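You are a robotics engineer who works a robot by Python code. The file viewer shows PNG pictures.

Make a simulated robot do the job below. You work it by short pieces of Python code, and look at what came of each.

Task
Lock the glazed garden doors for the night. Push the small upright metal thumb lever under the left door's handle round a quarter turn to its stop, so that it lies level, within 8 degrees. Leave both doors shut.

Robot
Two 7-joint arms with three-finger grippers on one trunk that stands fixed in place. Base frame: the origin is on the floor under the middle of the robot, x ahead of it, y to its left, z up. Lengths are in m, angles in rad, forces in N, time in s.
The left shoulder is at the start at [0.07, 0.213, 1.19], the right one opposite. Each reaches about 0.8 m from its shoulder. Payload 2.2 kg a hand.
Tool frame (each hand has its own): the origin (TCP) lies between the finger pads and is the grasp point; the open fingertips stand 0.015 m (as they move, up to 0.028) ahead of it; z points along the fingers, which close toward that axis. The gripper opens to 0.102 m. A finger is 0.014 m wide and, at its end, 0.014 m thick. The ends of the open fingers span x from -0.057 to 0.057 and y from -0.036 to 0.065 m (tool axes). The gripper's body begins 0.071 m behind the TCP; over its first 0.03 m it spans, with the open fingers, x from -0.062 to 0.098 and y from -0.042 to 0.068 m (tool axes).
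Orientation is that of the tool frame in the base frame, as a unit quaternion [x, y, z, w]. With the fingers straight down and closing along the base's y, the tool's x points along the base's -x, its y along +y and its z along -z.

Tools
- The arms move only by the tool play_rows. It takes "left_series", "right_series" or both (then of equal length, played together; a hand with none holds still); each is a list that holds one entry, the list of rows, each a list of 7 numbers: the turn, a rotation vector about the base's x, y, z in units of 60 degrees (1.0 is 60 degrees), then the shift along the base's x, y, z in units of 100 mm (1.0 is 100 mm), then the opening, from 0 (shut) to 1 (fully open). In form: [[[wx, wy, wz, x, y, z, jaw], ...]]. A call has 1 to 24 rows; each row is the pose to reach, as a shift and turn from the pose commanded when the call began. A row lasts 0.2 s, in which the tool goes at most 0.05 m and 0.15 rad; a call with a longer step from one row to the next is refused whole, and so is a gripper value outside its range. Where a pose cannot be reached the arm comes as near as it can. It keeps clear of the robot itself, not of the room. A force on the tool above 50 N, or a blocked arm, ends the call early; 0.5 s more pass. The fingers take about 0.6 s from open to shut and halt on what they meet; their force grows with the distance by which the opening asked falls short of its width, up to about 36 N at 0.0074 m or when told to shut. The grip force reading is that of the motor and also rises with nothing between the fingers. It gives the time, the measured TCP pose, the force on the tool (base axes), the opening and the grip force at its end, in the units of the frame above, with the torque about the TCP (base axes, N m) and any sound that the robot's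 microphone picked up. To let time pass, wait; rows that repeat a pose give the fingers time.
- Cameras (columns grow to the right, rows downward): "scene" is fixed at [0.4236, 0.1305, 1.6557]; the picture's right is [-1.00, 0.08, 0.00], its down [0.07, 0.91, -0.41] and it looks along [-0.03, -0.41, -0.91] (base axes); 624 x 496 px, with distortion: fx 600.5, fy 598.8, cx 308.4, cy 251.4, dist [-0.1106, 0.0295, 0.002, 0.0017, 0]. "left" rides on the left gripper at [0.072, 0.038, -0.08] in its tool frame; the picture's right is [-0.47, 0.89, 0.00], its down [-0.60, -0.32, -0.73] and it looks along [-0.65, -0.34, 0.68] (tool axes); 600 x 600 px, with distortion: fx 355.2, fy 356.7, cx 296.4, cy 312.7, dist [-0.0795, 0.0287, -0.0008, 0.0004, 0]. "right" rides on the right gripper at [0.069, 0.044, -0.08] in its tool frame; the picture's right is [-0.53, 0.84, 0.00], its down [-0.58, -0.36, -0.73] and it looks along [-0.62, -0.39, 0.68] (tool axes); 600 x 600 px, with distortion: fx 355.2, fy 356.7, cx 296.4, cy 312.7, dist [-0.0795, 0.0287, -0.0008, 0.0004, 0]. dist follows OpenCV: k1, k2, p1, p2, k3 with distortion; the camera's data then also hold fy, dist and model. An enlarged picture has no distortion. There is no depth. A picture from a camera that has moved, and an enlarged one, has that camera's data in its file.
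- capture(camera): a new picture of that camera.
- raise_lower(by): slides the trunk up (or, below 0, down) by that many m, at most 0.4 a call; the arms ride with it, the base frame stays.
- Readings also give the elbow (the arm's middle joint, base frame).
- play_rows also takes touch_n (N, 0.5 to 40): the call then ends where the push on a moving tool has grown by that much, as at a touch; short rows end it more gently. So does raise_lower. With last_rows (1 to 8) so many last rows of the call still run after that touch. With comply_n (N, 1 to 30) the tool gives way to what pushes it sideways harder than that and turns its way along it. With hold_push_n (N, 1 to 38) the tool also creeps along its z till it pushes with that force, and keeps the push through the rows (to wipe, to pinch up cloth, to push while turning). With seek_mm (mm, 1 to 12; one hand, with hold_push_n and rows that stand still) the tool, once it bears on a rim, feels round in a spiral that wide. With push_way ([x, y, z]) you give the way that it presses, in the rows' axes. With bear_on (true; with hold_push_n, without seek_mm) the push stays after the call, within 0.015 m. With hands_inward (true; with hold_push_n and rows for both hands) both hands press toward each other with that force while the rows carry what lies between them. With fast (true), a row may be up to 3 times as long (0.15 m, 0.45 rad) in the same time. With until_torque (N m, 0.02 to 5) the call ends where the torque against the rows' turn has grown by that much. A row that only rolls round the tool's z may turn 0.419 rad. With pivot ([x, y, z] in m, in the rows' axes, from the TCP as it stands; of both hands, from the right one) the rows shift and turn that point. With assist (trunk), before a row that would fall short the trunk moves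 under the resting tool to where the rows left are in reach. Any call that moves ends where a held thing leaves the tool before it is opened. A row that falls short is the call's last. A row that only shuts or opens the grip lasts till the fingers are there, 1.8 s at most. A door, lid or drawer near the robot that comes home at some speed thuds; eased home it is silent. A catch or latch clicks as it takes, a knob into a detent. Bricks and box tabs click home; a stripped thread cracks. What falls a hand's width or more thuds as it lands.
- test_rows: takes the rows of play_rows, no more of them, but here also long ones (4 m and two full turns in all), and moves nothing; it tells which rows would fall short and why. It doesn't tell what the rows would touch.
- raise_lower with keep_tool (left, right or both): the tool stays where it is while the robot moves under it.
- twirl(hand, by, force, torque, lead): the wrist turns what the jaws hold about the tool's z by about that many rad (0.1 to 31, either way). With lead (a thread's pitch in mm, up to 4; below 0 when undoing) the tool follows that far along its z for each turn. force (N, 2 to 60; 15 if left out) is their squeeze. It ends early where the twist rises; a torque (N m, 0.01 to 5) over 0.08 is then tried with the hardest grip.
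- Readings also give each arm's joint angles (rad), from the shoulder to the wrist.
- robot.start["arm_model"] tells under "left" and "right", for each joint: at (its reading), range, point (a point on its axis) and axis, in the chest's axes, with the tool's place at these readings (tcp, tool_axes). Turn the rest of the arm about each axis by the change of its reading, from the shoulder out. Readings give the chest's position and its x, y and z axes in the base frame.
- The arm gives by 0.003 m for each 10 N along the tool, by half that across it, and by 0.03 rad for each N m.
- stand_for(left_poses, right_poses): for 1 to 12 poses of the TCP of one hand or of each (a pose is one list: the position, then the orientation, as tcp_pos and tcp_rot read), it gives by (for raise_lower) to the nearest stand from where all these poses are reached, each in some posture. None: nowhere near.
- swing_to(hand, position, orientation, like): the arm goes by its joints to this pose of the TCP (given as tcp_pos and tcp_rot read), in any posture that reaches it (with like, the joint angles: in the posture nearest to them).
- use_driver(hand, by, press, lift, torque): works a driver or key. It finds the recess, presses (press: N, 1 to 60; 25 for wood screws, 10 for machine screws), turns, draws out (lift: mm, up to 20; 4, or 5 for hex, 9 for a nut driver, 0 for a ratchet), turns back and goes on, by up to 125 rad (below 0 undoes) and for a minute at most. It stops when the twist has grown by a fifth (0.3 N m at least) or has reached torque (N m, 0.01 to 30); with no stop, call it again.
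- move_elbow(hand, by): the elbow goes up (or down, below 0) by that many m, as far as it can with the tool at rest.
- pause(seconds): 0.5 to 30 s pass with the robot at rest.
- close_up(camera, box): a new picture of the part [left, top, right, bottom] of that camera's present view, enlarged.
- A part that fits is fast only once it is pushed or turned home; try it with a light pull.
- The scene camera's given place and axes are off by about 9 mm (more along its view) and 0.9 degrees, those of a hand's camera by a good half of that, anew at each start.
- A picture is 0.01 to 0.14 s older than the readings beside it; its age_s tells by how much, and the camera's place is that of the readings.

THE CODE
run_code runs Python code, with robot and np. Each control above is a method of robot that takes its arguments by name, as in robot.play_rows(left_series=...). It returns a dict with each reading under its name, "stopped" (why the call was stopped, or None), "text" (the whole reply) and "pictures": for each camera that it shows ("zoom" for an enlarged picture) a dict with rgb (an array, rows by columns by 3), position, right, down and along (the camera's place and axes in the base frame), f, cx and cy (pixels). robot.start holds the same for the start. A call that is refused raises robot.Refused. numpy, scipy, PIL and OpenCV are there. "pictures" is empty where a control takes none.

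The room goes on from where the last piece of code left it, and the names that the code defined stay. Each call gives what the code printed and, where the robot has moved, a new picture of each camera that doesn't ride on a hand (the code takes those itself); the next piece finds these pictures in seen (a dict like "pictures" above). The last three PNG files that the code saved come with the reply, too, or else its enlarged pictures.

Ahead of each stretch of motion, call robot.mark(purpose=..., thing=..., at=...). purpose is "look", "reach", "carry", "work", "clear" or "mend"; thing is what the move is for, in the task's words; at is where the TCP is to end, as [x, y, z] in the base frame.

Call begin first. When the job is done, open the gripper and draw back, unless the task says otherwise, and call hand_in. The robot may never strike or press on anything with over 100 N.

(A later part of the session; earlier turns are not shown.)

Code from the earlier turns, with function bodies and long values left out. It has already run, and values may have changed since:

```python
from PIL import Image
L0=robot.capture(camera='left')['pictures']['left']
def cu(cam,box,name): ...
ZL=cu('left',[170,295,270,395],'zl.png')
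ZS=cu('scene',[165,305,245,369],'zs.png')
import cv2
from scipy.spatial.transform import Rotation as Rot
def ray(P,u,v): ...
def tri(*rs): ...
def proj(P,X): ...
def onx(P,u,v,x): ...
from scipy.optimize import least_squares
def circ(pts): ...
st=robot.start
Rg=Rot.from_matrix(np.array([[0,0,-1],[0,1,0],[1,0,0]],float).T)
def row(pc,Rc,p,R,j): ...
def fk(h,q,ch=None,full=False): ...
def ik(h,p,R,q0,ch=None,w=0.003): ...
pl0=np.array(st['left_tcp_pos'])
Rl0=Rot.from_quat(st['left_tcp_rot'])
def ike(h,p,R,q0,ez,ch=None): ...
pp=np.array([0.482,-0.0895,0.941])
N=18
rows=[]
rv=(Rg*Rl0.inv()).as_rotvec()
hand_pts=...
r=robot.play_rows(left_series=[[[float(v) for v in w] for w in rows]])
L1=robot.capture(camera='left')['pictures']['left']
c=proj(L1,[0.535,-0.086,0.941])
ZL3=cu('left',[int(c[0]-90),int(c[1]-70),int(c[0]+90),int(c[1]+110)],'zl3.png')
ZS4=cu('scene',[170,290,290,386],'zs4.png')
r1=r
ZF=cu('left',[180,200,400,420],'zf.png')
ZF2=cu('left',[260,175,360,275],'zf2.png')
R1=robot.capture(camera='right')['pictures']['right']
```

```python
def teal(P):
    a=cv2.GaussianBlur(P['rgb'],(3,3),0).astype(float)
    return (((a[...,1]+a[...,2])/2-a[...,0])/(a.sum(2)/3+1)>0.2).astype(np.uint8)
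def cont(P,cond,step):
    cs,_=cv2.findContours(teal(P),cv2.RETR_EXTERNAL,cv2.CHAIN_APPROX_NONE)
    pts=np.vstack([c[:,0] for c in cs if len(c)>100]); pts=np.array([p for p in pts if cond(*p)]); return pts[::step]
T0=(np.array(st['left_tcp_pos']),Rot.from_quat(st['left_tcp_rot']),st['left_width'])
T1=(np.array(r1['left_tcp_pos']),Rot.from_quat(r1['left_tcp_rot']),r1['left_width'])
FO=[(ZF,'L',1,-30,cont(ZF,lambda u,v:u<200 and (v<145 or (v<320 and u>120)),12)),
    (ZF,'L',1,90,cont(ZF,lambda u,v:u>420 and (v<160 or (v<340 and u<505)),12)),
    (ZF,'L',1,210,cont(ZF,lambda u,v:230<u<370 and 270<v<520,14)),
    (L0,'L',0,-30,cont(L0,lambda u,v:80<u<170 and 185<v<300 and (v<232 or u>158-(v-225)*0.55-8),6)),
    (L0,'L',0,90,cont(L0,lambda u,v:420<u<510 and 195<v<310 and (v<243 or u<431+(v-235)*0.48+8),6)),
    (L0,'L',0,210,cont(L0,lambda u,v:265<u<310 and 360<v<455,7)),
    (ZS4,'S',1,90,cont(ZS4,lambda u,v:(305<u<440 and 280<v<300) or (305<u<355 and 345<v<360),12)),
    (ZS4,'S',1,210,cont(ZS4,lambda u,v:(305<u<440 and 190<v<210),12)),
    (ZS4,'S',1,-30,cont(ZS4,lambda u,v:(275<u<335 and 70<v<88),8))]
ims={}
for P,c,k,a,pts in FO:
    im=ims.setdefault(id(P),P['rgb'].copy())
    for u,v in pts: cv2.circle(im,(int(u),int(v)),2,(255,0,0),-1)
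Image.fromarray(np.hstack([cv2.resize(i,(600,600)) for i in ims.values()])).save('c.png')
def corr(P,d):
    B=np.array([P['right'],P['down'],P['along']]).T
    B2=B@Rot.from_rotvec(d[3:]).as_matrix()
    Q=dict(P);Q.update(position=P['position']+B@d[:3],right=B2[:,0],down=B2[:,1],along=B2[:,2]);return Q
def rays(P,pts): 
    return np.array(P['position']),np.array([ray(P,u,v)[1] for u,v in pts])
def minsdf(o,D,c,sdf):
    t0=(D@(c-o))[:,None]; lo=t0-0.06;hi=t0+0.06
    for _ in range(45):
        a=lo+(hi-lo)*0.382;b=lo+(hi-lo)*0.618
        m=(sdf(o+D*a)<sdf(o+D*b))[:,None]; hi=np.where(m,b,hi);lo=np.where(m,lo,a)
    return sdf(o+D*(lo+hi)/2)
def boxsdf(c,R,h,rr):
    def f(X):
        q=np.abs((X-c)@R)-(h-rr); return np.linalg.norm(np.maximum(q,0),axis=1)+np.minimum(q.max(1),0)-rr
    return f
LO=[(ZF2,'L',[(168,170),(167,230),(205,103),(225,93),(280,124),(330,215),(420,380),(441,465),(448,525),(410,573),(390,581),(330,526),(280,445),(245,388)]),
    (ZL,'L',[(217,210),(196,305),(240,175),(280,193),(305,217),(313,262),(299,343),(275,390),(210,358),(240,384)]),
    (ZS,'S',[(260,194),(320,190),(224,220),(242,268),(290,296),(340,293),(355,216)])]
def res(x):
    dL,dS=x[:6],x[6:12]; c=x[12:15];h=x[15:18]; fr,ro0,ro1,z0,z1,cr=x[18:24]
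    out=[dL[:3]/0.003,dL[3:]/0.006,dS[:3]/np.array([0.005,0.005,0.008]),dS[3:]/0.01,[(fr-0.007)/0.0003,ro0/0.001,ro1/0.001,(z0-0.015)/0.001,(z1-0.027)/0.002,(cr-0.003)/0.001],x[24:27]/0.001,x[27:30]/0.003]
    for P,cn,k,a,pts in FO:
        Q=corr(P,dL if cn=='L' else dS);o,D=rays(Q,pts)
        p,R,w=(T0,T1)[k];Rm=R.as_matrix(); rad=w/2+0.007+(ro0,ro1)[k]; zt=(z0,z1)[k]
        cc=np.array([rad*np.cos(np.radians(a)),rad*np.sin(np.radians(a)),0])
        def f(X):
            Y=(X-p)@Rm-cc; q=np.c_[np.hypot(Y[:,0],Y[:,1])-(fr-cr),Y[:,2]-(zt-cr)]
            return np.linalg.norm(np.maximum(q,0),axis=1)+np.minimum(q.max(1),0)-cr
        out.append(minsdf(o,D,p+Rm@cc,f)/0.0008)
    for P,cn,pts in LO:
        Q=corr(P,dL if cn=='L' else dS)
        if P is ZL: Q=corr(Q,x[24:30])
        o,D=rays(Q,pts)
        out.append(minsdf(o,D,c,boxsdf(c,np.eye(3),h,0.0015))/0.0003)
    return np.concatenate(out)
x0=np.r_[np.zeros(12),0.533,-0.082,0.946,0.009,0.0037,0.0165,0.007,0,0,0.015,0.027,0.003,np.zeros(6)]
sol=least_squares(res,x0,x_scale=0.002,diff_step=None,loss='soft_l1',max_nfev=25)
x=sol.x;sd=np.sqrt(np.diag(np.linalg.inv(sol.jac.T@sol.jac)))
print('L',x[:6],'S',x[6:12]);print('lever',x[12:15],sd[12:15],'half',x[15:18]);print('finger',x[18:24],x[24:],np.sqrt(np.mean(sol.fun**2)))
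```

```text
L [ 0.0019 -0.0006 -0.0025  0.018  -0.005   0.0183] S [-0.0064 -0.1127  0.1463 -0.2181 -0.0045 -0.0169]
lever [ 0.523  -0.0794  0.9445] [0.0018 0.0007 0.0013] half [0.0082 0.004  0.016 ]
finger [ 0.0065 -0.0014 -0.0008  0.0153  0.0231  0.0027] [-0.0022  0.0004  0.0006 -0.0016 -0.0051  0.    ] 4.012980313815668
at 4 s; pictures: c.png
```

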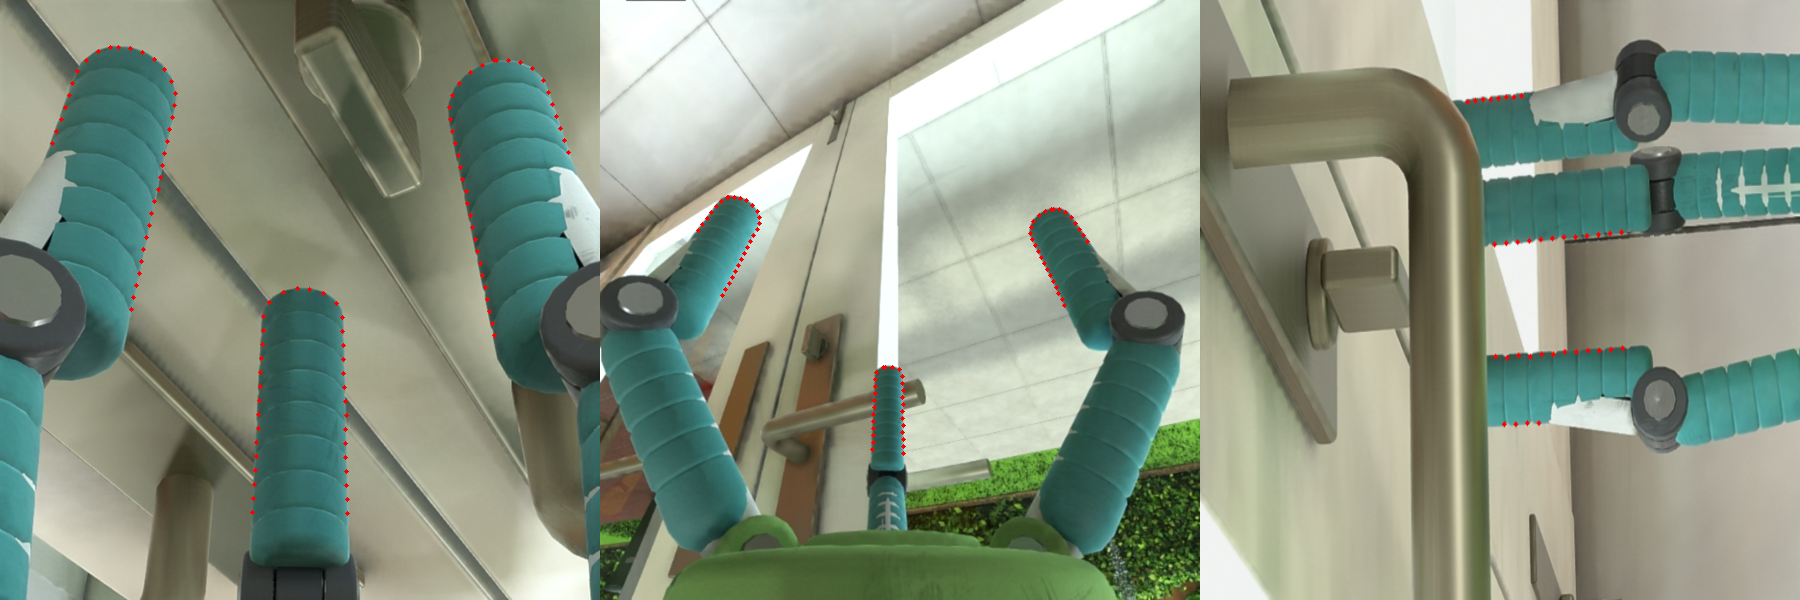

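```python
FO[7]=FO[7][:3]+(-30,)+FO[7][4:];FO[8]=FO[8][:3]+(210,)+FO[8][4:]
sol=least_squares(res,x0,x_scale=0.002,max_nfev=25)
x=sol.x;sd=np.sqrt(np.diag(np.linalg.inv(sol.jac.T@sol.jac)))
print('L',x[:6],'S',x[6:12]);print('lever',x[12:15],sd[12:15],'half',x[15:18]);print('finger',x[18:24],x[24:],np.sqrt(np.mean(sol.fun**2)))
print(sol.fun[-31:])
```

```text
L [ 0.0021 -0.0016 -0.0087  0.0102 -0.0071  0.0086] S [ 0.0019  0.0012  0.0127 -0.0073  0.0084  0.0022]
lever [ 0.5266 -0.0798  0.9451] [0.0009 0.0002 0.0005] half [0.0092 0.0038 0.0166]
finger [0.0066 0.0015 0.0009 0.0157 0.0248 0.0025] [-0.0002  0.0002  0.0003 -0.001  -0.0004 -0.0003] 1.1548684222112378
[-0.5971 -0.7181 -0.303  -0.3206  0.2969  0.1956 -0.1558 -1.1016 -1.2217
 -0.2013 -0.2132  0.242   0.0278 -0.1505 -0.0771 -0.6227  0.7676  0.4146
  0.1859 -0.2494  0.3379 -0.0498  0.4071  0.8761  0.445   0.1137  0.0234
  0.1592  0.4224  0.9064  0.1511]
at 4 s; pictures: none, as the robot has not moved
```

```python
dL,dS=x[:6].copy(),x[6:12].copy(); lev=x[12:15].copy(); hh=x[15:18].copy()
d=np.array([0.0245,0.0036,0.0026])
tg=np.array(r1['left_tcp_pos'])+d
robot.mark(purpose='reach',thing='thumb lever under the left door handle',at=[float(v) for v in tg])
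rows=[[0,0,0,float(d[0]*s*10),float(d[1]*t*10),float(d[2]*t*10),j] for s,t,j in [(0.2,0.4,0.44),(0.45,0.8,0.40),(0.7,1,0.36),(0.9,1,0.32),(1,1,0.32)]]
r=robot.play_rows(left_series=[rows],touch_n=5)
print(r['text'])
ZA=cu('left',[200,190,400,390],'za.png')
ZB=cu('scene',[170,290,290,386],'zb.png')
def overlay(P,dd,ang=0,name='o.png',c=None):
    Q=corr(P,dd);im=P['rgb'].copy();R=Rot.from_rotvec([ang,0,0]);c=lev if c is None else c
    V=[np.array([a,b,e]) for a in(-1,1) for b in(-1,1) for e in(-1,1)]
    for a in V:
        for b in V:
            if np.abs(a-b).sum()==2: cv2.line(im,tuple(int(t) for t in proj(Q,c+R.apply(a*hh))),tuple(int(t) for t in proj(Q,c+R.apply(b*hh))),(255,0,0),1)
    Image.fromarray(im).save(name)
overlay(ZA,dL)
```

```text
time_s: 5.7
left_tcp_pos: [0.5064, -0.0834, 0.9434]
left_tcp_rot: [-0.002, 0.707, 0.0, 0.707]
left_contact_force: [0.1, -0.1, -0.9]
left_moment: [0.0, 0.01, -0.04]
left_width: 0.0308
left_grasp_force: 0.0
left_joint angles: [1.299, -0.152, -2.182, 1.6, -0.143, -1.881, 2.14]
left_elbow: [0.3478, 0.1443, 1.0946]
right_tcp_pos: [0.365, -0.1942, 1.1489]
right_tcp_rot: [0.001, 1.0, 0.0, 0.001]
right_contact_force: [0.2, 0.2, 0.3]
right_moment: [0.01, -0.01, 0.03]
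right_width: 0.0995
right_grasp_force: 0.0
right_joint angles: [1.744, 0.878, -1.134, 2.084, -1.166, 1.995, -1.82]
right_elbow: [0.2792, -0.4287, 1.2365]
left joints allow a turn about the tool's z of: [5.411, -1.571]
trunk travel left (down, up): [-0.727, 0.213]
chest position: [-0.0015, 0.0003, 1.1892]
chest axes: [[1.0, 0.0, 0.0001], [0.0, 1.0, -0.0001], [-0.0001, 0.0001, 1.0]]
za.png (600, 600, 3) {'position': array([ 0.4255, -0.0462,  0.8732]), 'right': array([-0.0022,  0.8856,  0.4644]), 'down': array([-0.7294, -0.3192,  0.6051]), 'along': array([ 0.6841, -0.3374,  0.6466]), 'f': 1050.2, 'cx': 289.0, 'cy': 368.1, 'age_s': 0.018}
zb.png (497, 624, 3) {'position': array([0.4236, 0.1305, 1.6557]), 'right': array([-0.997,  0.077,  0.   ]), 'down': array([ 0.0702,  0.9085, -0.4119]), 'along': array([-0.0317, -0.4107, -0.9112]), 'f': 3053.1, 'cx': 714.7, 'cy': -196.9, 'age_s': 0.1}
at 6 s; pictures: scene, za.png, zb.png, o.png
```

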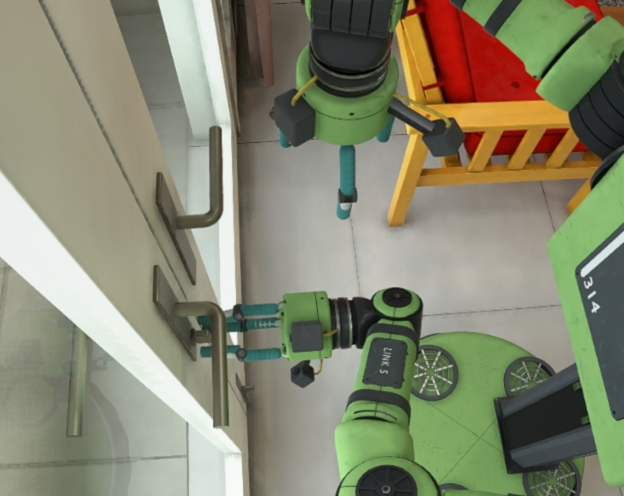

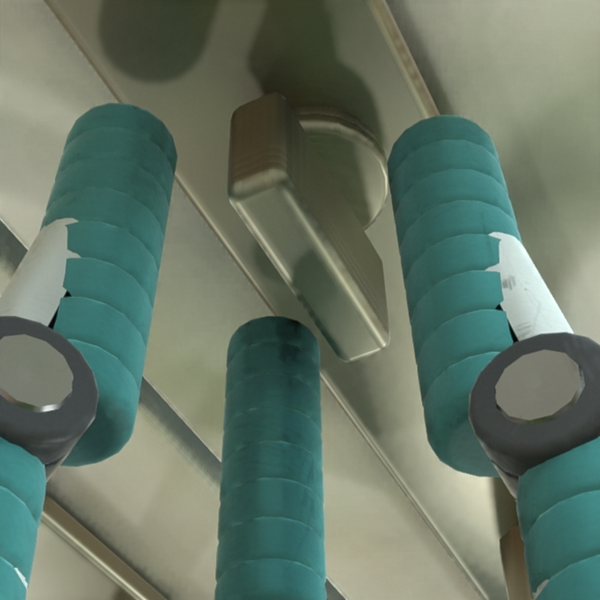

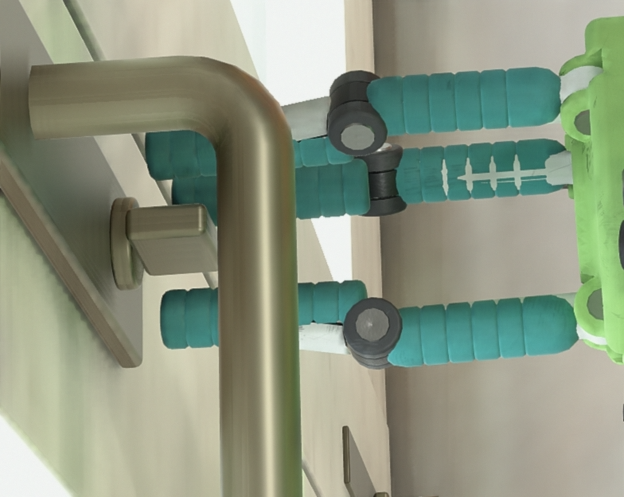

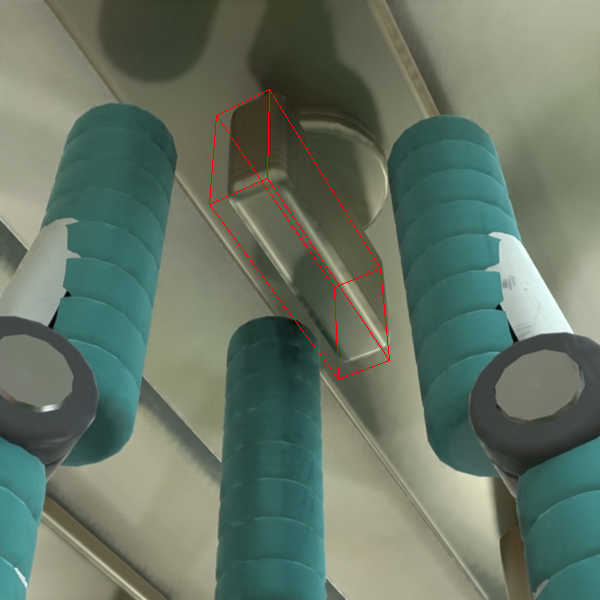

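```python
r2=r
T2=(np.array(r2['left_tcp_pos']),Rot.from_quat(r2['left_tcp_rot']),r2['left_width'])
FO2=[(ZA,'L',-30,cont(ZA,lambda u,v:u<200 and v>90 and (v<210 or (v<410 and u>120)),12)),
    (ZA,'L',90,cont(ZA,lambda u,v:u>380 and v>100 and (v<225 or (v<430 and u<435)),12)),
    (ZA,'L',210,cont(ZA,lambda u,v:200<u<340 and 300<v<590,14)),
    (ZB,'S',90,cont(ZB,lambda u,v:(150<u<212 and 280<v<360) or (305<u<350 and 275<v<292),6)),
    (ZB,'S',-30,cont(ZB,lambda u,v:(305<u<355 and 210<v<225) or (168<u<178 and 185<v<200),6)),
    (ZB,'S',210,cont(ZB,lambda u,v:(140<u<165 and 142<v<185),6))]
LO2=[(ZA,'L',[(231,135),(229,180),(255,99),(292,108),(325,165),(368,236),(385,285),(388,330),(368,354),(320,332),(285,280)]),
     (ZB,'S',[(165,205),(190,204),(128,224),(139,255),(170,274),(200,272),(213,221)])]
def res2(x):
    dL,dS=x[:6],x[6:12]; c=x[12:15];h=x[15:18]; fr,ro,zt,cr=x[18:22]
    out=[dL[:3]/0.004,dL[3:]/0.007,dS[:3]/np.array([0.005,0.005,0.008]),dS[3:]/0.01,[(fr-0.007)/0.0003,ro/0.001,(zt-0.027)/0.002,(cr-0.003)/0.001],(h-hh)/0.0003]
    p,R,w=T2;Rm=R.as_matrix(); rad=w/2+0.007+ro
    for P,cn,a,pts in FO2:
        Q=corr(P,dL if cn=='L' else dS);o,D=rays(Q,pts)
        cc=np.array([rad*np.cos(np.radians(a)),rad*np.sin(np.radians(a)),0])
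        def f(X):
            Y=(X-p)@Rm-cc; q=np.c_[np.hypot(Y[:,0],Y[:,1])-(fr-cr),Y[:,2]-(zt-cr)]
            return np.linalg.norm(np.maximum(q,0),axis=1)+np.minimum(q.max(1),0)-cr
        out.append(minsdf(o,D,p+Rm@cc,f)/0.0006)
    for P,cn,pts in LO2:
        Q=corr(P,dL if cn=='L' else dS);o,D=rays(Q,pts)
        out.append(minsdf(o,D,c,boxsdf(c,np.eye(3),h,0.0015))/0.0003)
    return np.concatenate(out)
s2=least_squares(res2,np.r_[dL,dS,lev,hh,0.007,0,0.026,0.003],x_scale=0.002,max_nfev=25)
y=s2.x;sd=np.sqrt(np.diag(np.linalg.inv(s2.jac.T@s2.jac)))
print(y[:6],y[6:12]);print('lever',y[12:15],'rel TCP',y[12:15]-T2[0],sd[12:15],y[15:18],y[18:],np.sqrt(np.mean(s2.fun**2)))
print('overlap',T2[0][0]+y[20]-(y[12]-y[15]))
```

```text
[ 0.     -0.0043 -0.0089  0.0051  0.0057 -0.0017] [ 0.0003 -0.0012  0.0073 -0.0095  0.0045 -0.0082]
lever [ 0.5307 -0.079   0.9446] rel TCP [0.0243 0.0044 0.0012] [0.0018 0.0002 0.0003] [0.0092 0.0039 0.0165] [0.0065 0.0011 0.0278 0.0022] 0.45292217760308406
overlap 0.01271741855424402
at 6 s; pictures: none, as the robot has not moved
```

```python
d=np.array([0.002,0.0008,0.0011])
robot.mark(purpose='reach',thing='thumb lever under the left door handle',at=[float(v) for v in T2[0]+d])
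rows=[[0,0,0]+[float(v) for v in d*10*s]+[j] for s,j in [(0.7,0.24),(1,0.16),(1,0.085)]]
r=robot.play_rows(left_series=[rows]);r3=r
def show(r):
    print('\n'.join(l for l in r['text'].split('\n') if not l.startswith(('right_','chest','trunk'))));print('stopped',r['stopped'])
show(r)
ZA=cu('left',[200,190,400,390],'za.png')
ZB=cu('scene',[170,290,290,386],'zb.png')
```

```text
time_s: 7.1
left_tcp_pos: [0.5081, -0.0823, 0.9449]
left_tcp_rot: [-0.003, 0.707, 0.001, 0.707]
left_contact_force: [0.0, 0.7, -0.1]
left_moment: [0.02, -0.02, 0.03]
left_width: 0.0126
left_grasp_force: 24.8
left_joint angles: [1.262, -0.122, -2.135, 1.6, -0.202, -1.868, 2.086]
left_elbow: [0.3474, 0.1539, 1.0842]
left joints allow a turn about the tool's z of: [5.411, -1.571]
stopped None
za.png (600, 600, 3) {'position': array([ 0.4273, -0.0455,  0.8731]), 'right': array([-0.003 ,  0.887 ,  0.4618]), 'down': array([-0.7295, -0.3178,  0.6057]), 'along': array([ 0.684 , -0.3351,  0.6481]), 'f': 1050.2, 'cx': 289.0, 'cy': 368.1, 'age_s': 0.041}
zb.png (497, 624, 3) {'position': array([0.4236, 0.1305, 1.6557]), 'right': array([-0.997,  0.077,  0.   ]), 'down': array([ 0.0702,  0.9085, -0.4119]), 'along': array([-0.0317, -0.4107, -0.9112]), 'f': 3053.1, 'cx': 714.7, 'cy': -196.9, 'age_s': 0.09}
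at 7 s; pictures: scene, za.png, zb.png
```

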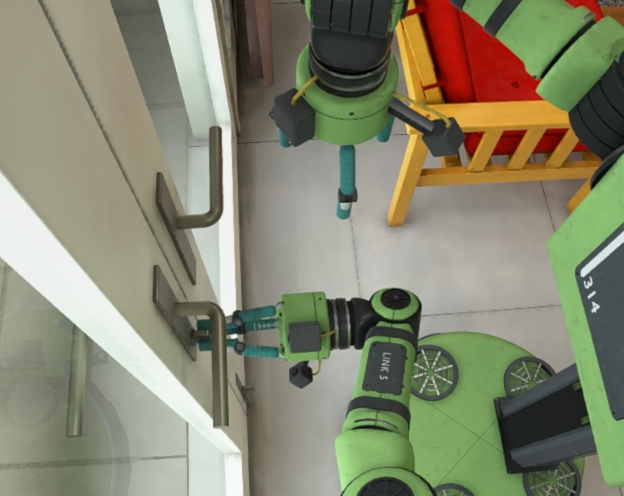

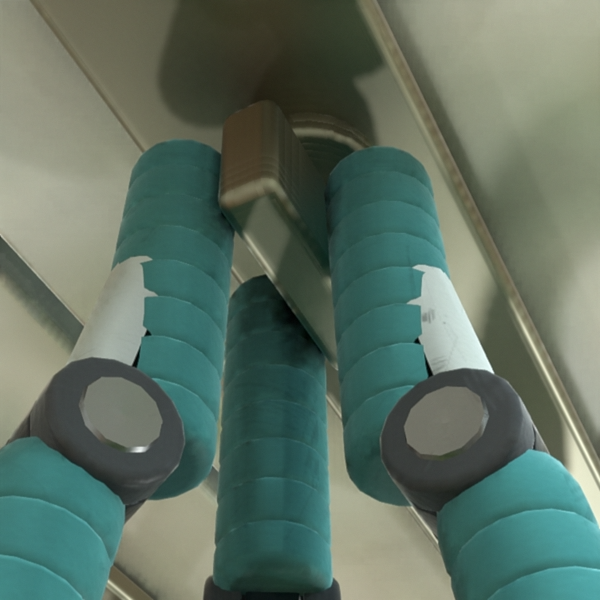

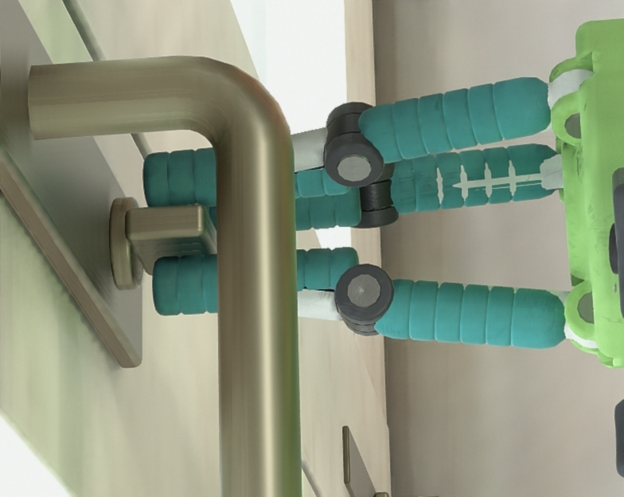

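```python
off=np.array([0,0.0035,0]); J=0.085
axis=np.array(r3['left_tcp_pos'])+off
def roll(r):
    return np.degrees((Rot.from_quat(r['left_tcp_rot'])*Rg.inv()).as_rotvec())
robot.mark(purpose='work',thing='thumb lever under the left door handle',at=[float(v) for v in axis-Rot.from_rotvec([np.pi/2,0,0]).apply(off)])
rows=[[a/60,0,0,0,0,0,J] for a in (1.5,3.5,6,9,12,15,18)]
r=robot.play_rows(left_series=[rows],pivot=[float(v) for v in off],until_torque=0.25);r4=r
show(r);print(roll(r))
ZA=cu('left',[200,190,400,390],'za.png')
ZB=cu('scene',[170,290,290,386],'zb.png')
```

```text
time_s: 8.0
left_tcp_pos: [0.508, -0.0823, 0.9449]
left_tcp_rot: [0.002, 0.707, 0.006, 0.707]
left_contact_force: [0.7, 0.9, 0.4]
left_moment: [-0.12, -0.07, 0.02]
left_width: 0.0126
left_grasp_force: 25.4
left_joint angles: [1.257, -0.119, -2.131, 1.6, -0.211, -1.866, 2.072]
left_elbow: [0.3467, 0.1548, 1.0843]
left joints allow a turn about the tool's z of: [5.411, -1.571]
stopped in row 3 (left hand): the torque grew by the amount asked; the commanded pose is now the measured one
stopped stopped in row 3 (left hand): the torque grew by the amount asked; the commanded pose is now the measured one
[0.6483 0.     0.3242]
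za.png (600, 600, 3) {'position': array([ 0.4275, -0.0454,  0.8749]), 'right': array([-0.0042,  0.8811,  0.4729]), 'down': array([-0.7301, -0.3258,  0.6006]), 'along': array([ 0.6833, -0.3428,  0.6447]), 'f': 1050.2, 'cx': 289.0, 'cy': 368.1, 'age_s': 0.041}
zb.png (497, 624, 3) {'position': array([0.4236, 0.1305, 1.6557]), 'right': array([-0.997,  0.077,  0.   ]), 'down': array([ 0.0702,  0.9085, -0.4119]), 'along': array([-0.0317, -0.4107, -0.9112]), 'f': 3053.1, 'cx': 714.7, 'cy': -196.9, 'age_s': 0.057}
at 8 s; pictures: scene, za.png, zb.png
```

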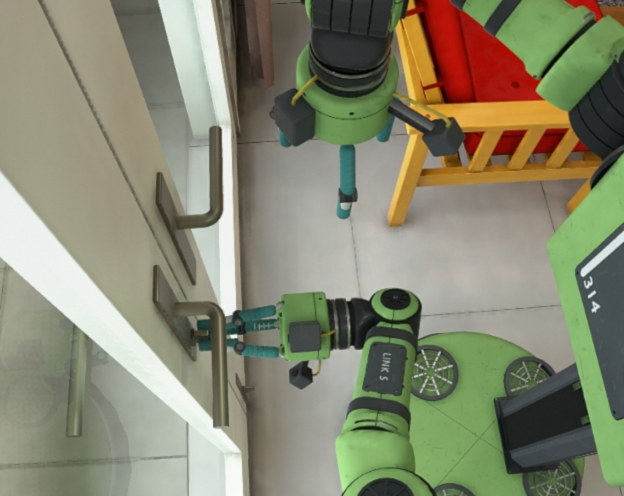

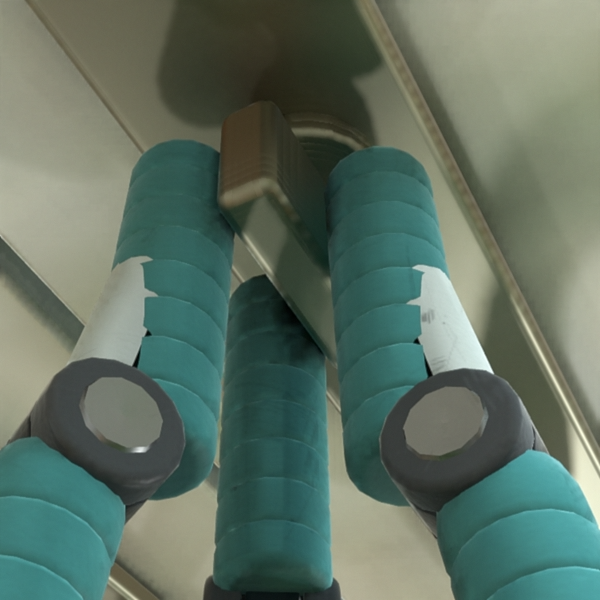

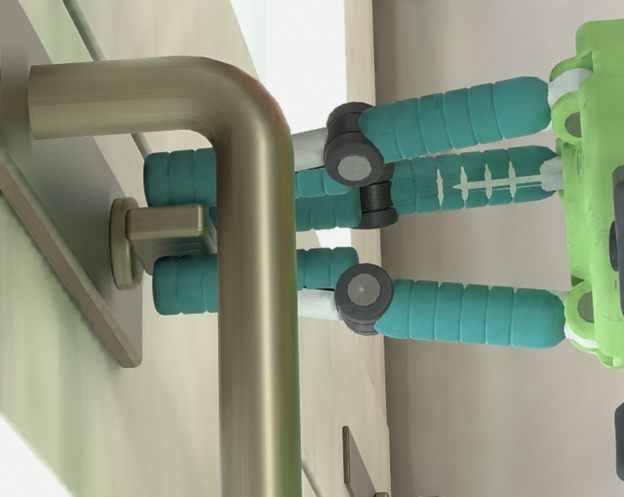

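```python
robot.mark(purpose='work',thing='thumb lever under the left door handle',at=[float(v) for v in axis-Rot.from_rotvec([-np.pi/2,0,0]).apply(off)])
rows=[[-a/60,0,0,0,0,0,J] for a in (1.5,3.5,6,9,12,15,18)]
r=robot.play_rows(left_series=[rows],pivot=[float(v) for v in off],until_torque=0.42);r5=r
show(r);print(roll(r))
ZA=cu('left',[200,190,400,390],'za.png')
ZB=cu('scene',[170,290,290,386],'zb.png')
```

```text
time_s: 9.8
left_tcp_pos: [0.5084, -0.0821, 0.9449]
left_tcp_rot: [-0.108, 0.699, -0.107, 0.699]
left_contact_force: [-0.7, 0.8, -0.2]
left_moment: [0.06, -0.15, 0.01]
left_width: 0.0126
left_grasp_force: 25.1
left_joint angles: [1.15, -0.056, -2.009, 1.606, -0.367, -1.827, 2.246]
left_elbow: [0.3366, 0.1693, 1.0556]
left joints allow a turn about the tool's z of: [5.76, -1.396]
stopped None
[-17.4862   0.       0.0813]
za.png (600, 600, 3) {'position': array([ 0.4288, -0.0685,  0.8655]), 'right': array([-0.0005,  0.9843,  0.1768]), 'down': array([-0.73  , -0.1212,  0.6727]), 'along': array([ 0.6835, -0.1287,  0.7186]), 'f': 1050.2, 'cx': 289.0, 'cy': 368.1, 'age_s': 0.041}
zb.png (497, 624, 3) {'position': array([0.4236, 0.1305, 1.6557]), 'right': array([-0.997,  0.077,  0.   ]), 'down': array([ 0.0702,  0.9085, -0.4119]), 'along': array([-0.0317, -0.4107, -0.9112]), 'f': 3053.1, 'cx': 714.7, 'cy': -196.9, 'age_s': 0.056}
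at 10 s; pictures: scene, za.png, zb.png
```

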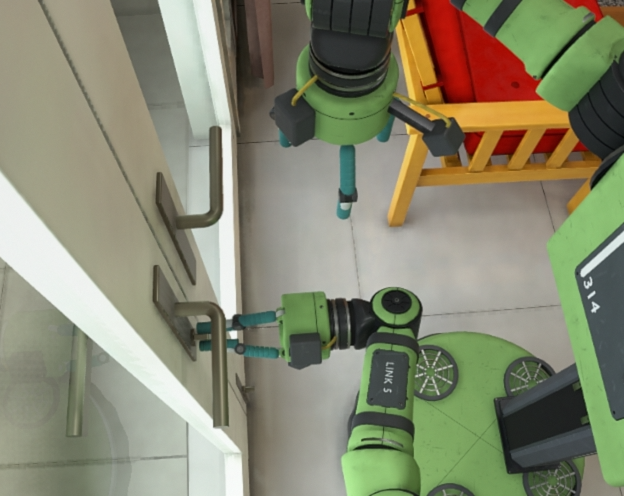

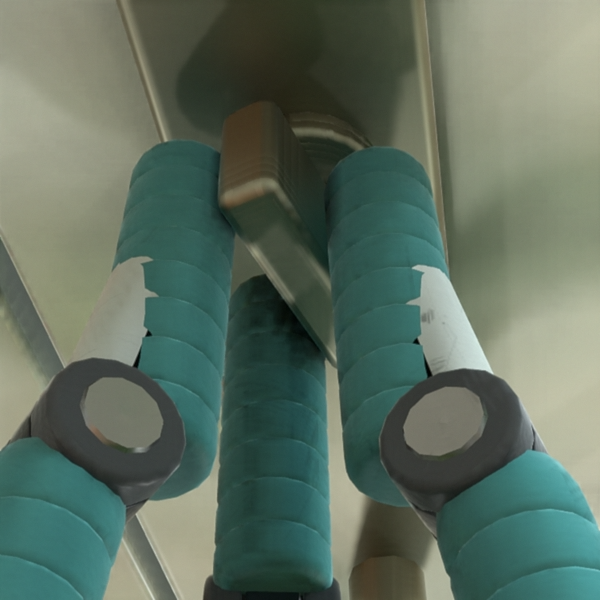

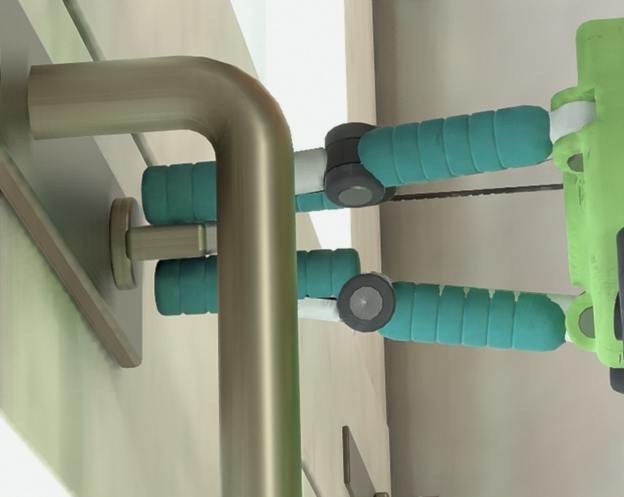

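```python
o2=Rot.from_rotvec([np.radians(roll(r5)[0]),0,0]).apply(off)
angs=(3,8,14,21,28,35,42,49,55,60,64,67,69.5,71.5,73,74.5,76,77)
rows=[[-a/60,0,0,0,0,0,J] for a in angs]
t=robot.test_rows(left_series=[[[-a/60,0,0]+[float(v) for v in 10*(o2-Rot.from_rotvec([-np.radians(a),0,0]).apply(o2))]+[J] for a in angs]])['text'];print(t)
if 'every row' in t:
    r=robot.play_rows(left_series=[rows],pivot=[float(v) for v in o2],until_torque=0.3);r6=r
    show(r);print(roll(r))
    ZA=cu('left',[200,190,400,390],'za.png')
    ZB=cu('scene',[170,290,290,386],'zb.png')
```

```text
every row is in reach
time_s: 13.7
left_tcp_pos: [0.5085, -0.0797, 0.9484]
left_tcp_rot: [0.502, -0.499, 0.502, -0.497]
left_contact_force: [0.5, -0.4, 0.8]
left_moment: [0.13, -0.02, -0.02]
left_width: 0.0126
left_grasp_force: 25.7
left_joint angles: [0.496, 0.012, -1.297, 1.628, -1.045, -1.354, 2.976]
left_elbow: [0.2211, 0.1884, 0.9304]
left joints allow a turn about the tool's z of: [6.283, -0.175]
stopped in row 17 (left hand): the torque grew by the amount asked; the commanded pose is now the measured one
stopped stopped in row 17 (left hand): the torque grew by the amount asked; the commanded pose is now the measured one
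[-90.4583   0.1802  -0.    ]
za.png (600, 600, 3) {'position': array([ 0.4287, -0.1521,  0.9123]), 'right': array([-0.003 ,  0.4578, -0.8891]), 'down': array([-0.7306,  0.6061,  0.3145]), 'along': array([0.6828, 0.6505, 0.3326]), 'f': 1050.2, 'cx': 289.0, 'cy': 368.1, 'age_s': 0.048}
zb.png (497, 624, 3) {'position': array([0.4236, 0.1305, 1.6557]), 'right': array([-0.997,  0.077,  0.   ]), 'down': array([ 0.0702,  0.9085, -0.4119]), 'along': array([-0.0317, -0.4107, -0.9112]), 'f': 3053.1, 'cx': 714.7, 'cy': -196.9, 'age_s': 0.096}
at 14 s; pictures: scene, za.png, zb.png
```

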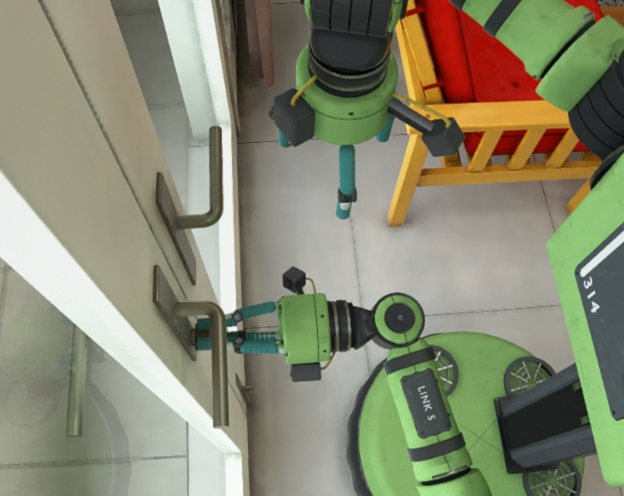

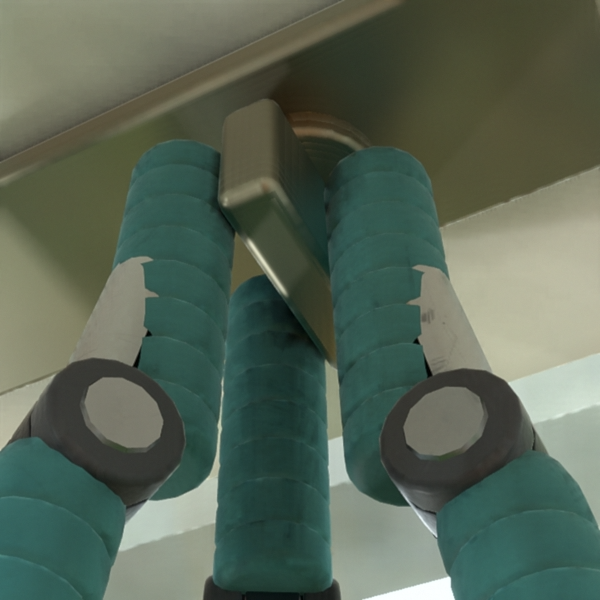

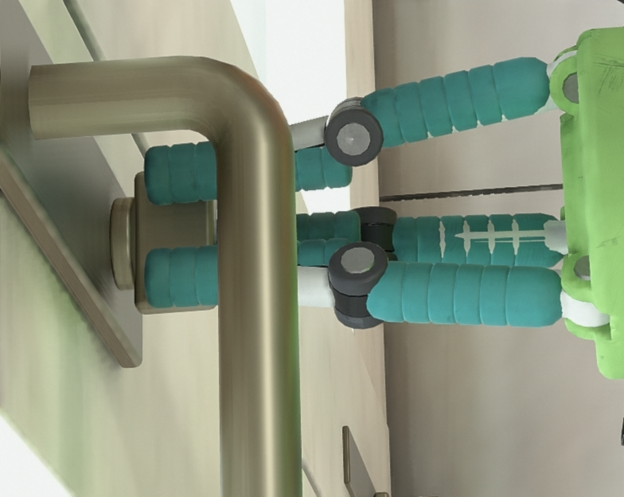

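```python
rows=[[0,0,0,-dx*10,0,0,j] for dx,j in [(0,0.36),(0.005,0.45),(0.018,0.6),(0.04,0.8),(0.065,1),(0.085,1),(0.096,1),(0.1,1)]]
t=robot.test_rows(left_series=[rows])['text'];print(t)
if 'every row' in t:
    robot.mark(purpose='clear',thing='thumb lever under the left door handle',at=[float(v) for v in np.array(r6['left_tcp_pos'])-[0.1,0,0]])
    r=robot.play_rows(left_series=[rows]);r7=r
    show(r)
    L2=robot.capture(camera='left')['pictures']['left'];Image.fromarray(L2['rgb']).save('l2.png')
    c=proj(L2,lev)
    ZC=cu('left',[int(c[0]-55),int(c[1]-50),int(c[0]+55),int(c[1]+60)],'zc.png')
    ZD=cu('scene',[140,250,260,380],'zd.png')
```

```text
every row is in reach
time_s: 15.8
left_tcp_pos: [0.407, -0.0781, 0.9488]
left_tcp_rot: [0.503, -0.499, 0.501, -0.497]
left_contact_force: [-0.3, -0.5, -0.1]
left_moment: [-0.02, -0.05, -0.02]
left_width: 0.1
left_grasp_force: 0.1
left_joint angles: [0.302, 0.033, -1.414, 1.834, -1.232, -1.494, 2.882]
left_elbow: [0.1637, 0.1931, 0.9007]
left joints allow a turn about the tool's z of: [6.109, -0.175]
stopped None
zc.png (600, 600, 3) {'position': array([ 0.3287, -0.1519,  0.9129]), 'right': array([-0.0029,  0.4587, -0.8886]), 'down': array([-0.7301,  0.6062,  0.3153]), 'along': array([0.6833, 0.6498, 0.3331]), 'f': 1855.9, 'cx': 264.7, 'cy': 1169.3, 'age_s': 0.047}
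zd.png (497, 624, 3) {'position': array([0.4236, 0.1305, 1.6557]), 'right': array([-0.997,  0.077,  0.   ]), 'down': array([ 0.0702,  0.9085, -0.4119]), 'along': array([-0.0317, -0.4107, -0.9112]), 'f': 2257.2, 'cx': 724.0, 'cy': 5.7, 'age_s': 0.096}
at 16 s; pictures: scene, l2.png, zc.png, zd.png
```

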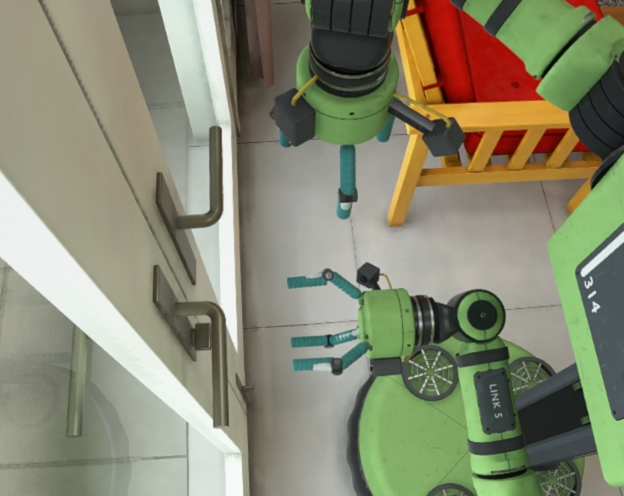

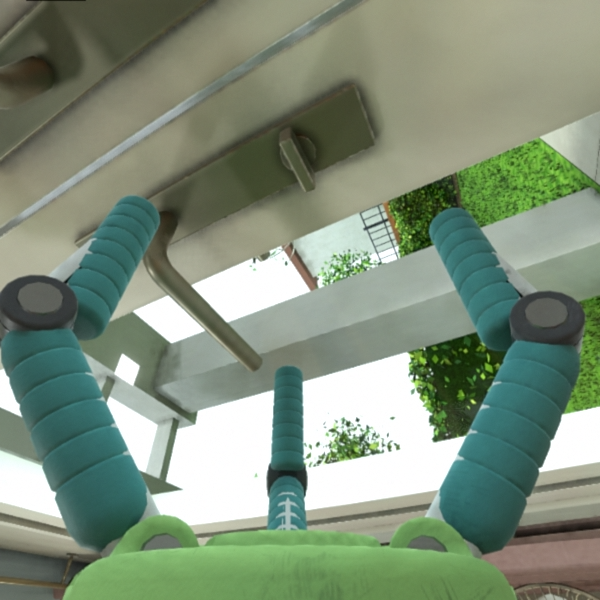

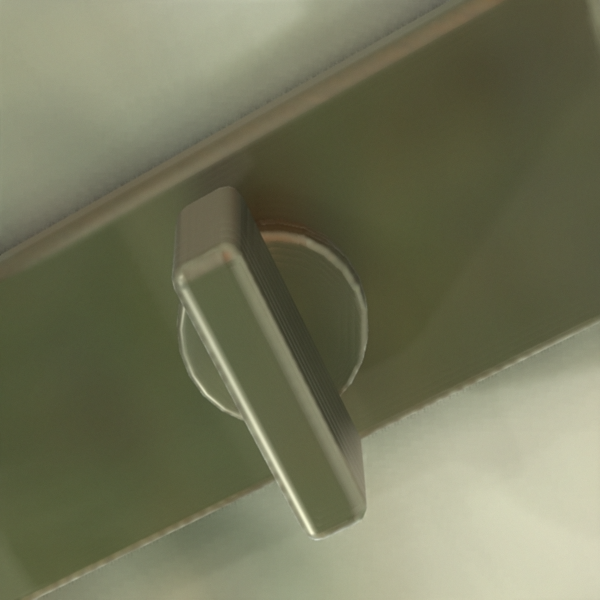

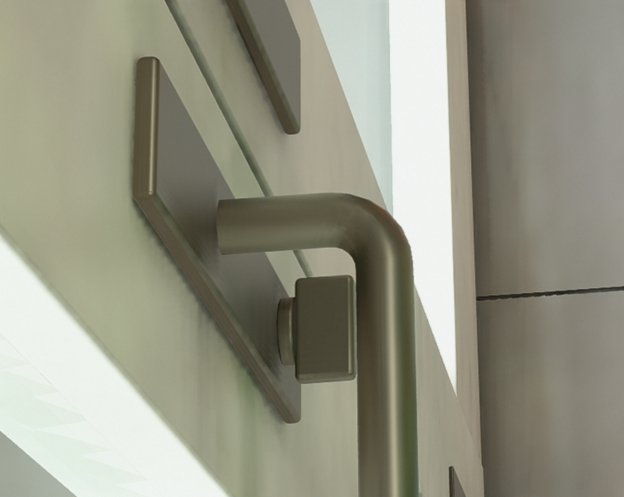

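```python
Q=corr(ZC,dL)
a,b=onx(Q,185,300,0.52),onx(Q,309,530,0.52)
print(a,b,'tilt from level',np.degrees(np.arctan2(b[2]-a[2],b[1]-a[1])))
a,b=onx(Q,35,598,0.543),onx(Q,598,322,0.543)
print('plate edge from vertical',np.degrees(np.arctan2(a[1]-b[1],a[2]-b[2])))
```

```text
[ 0.52   -0.0938  0.9498] [ 0.52   -0.0654  0.9499] tilt from level 0.30694454806124943
plate edge from vertical -0.9129617471860081
at 16 s; pictures: none, as the robot has not moved
```

Request:
hand_in()

```text
Handed in.
```

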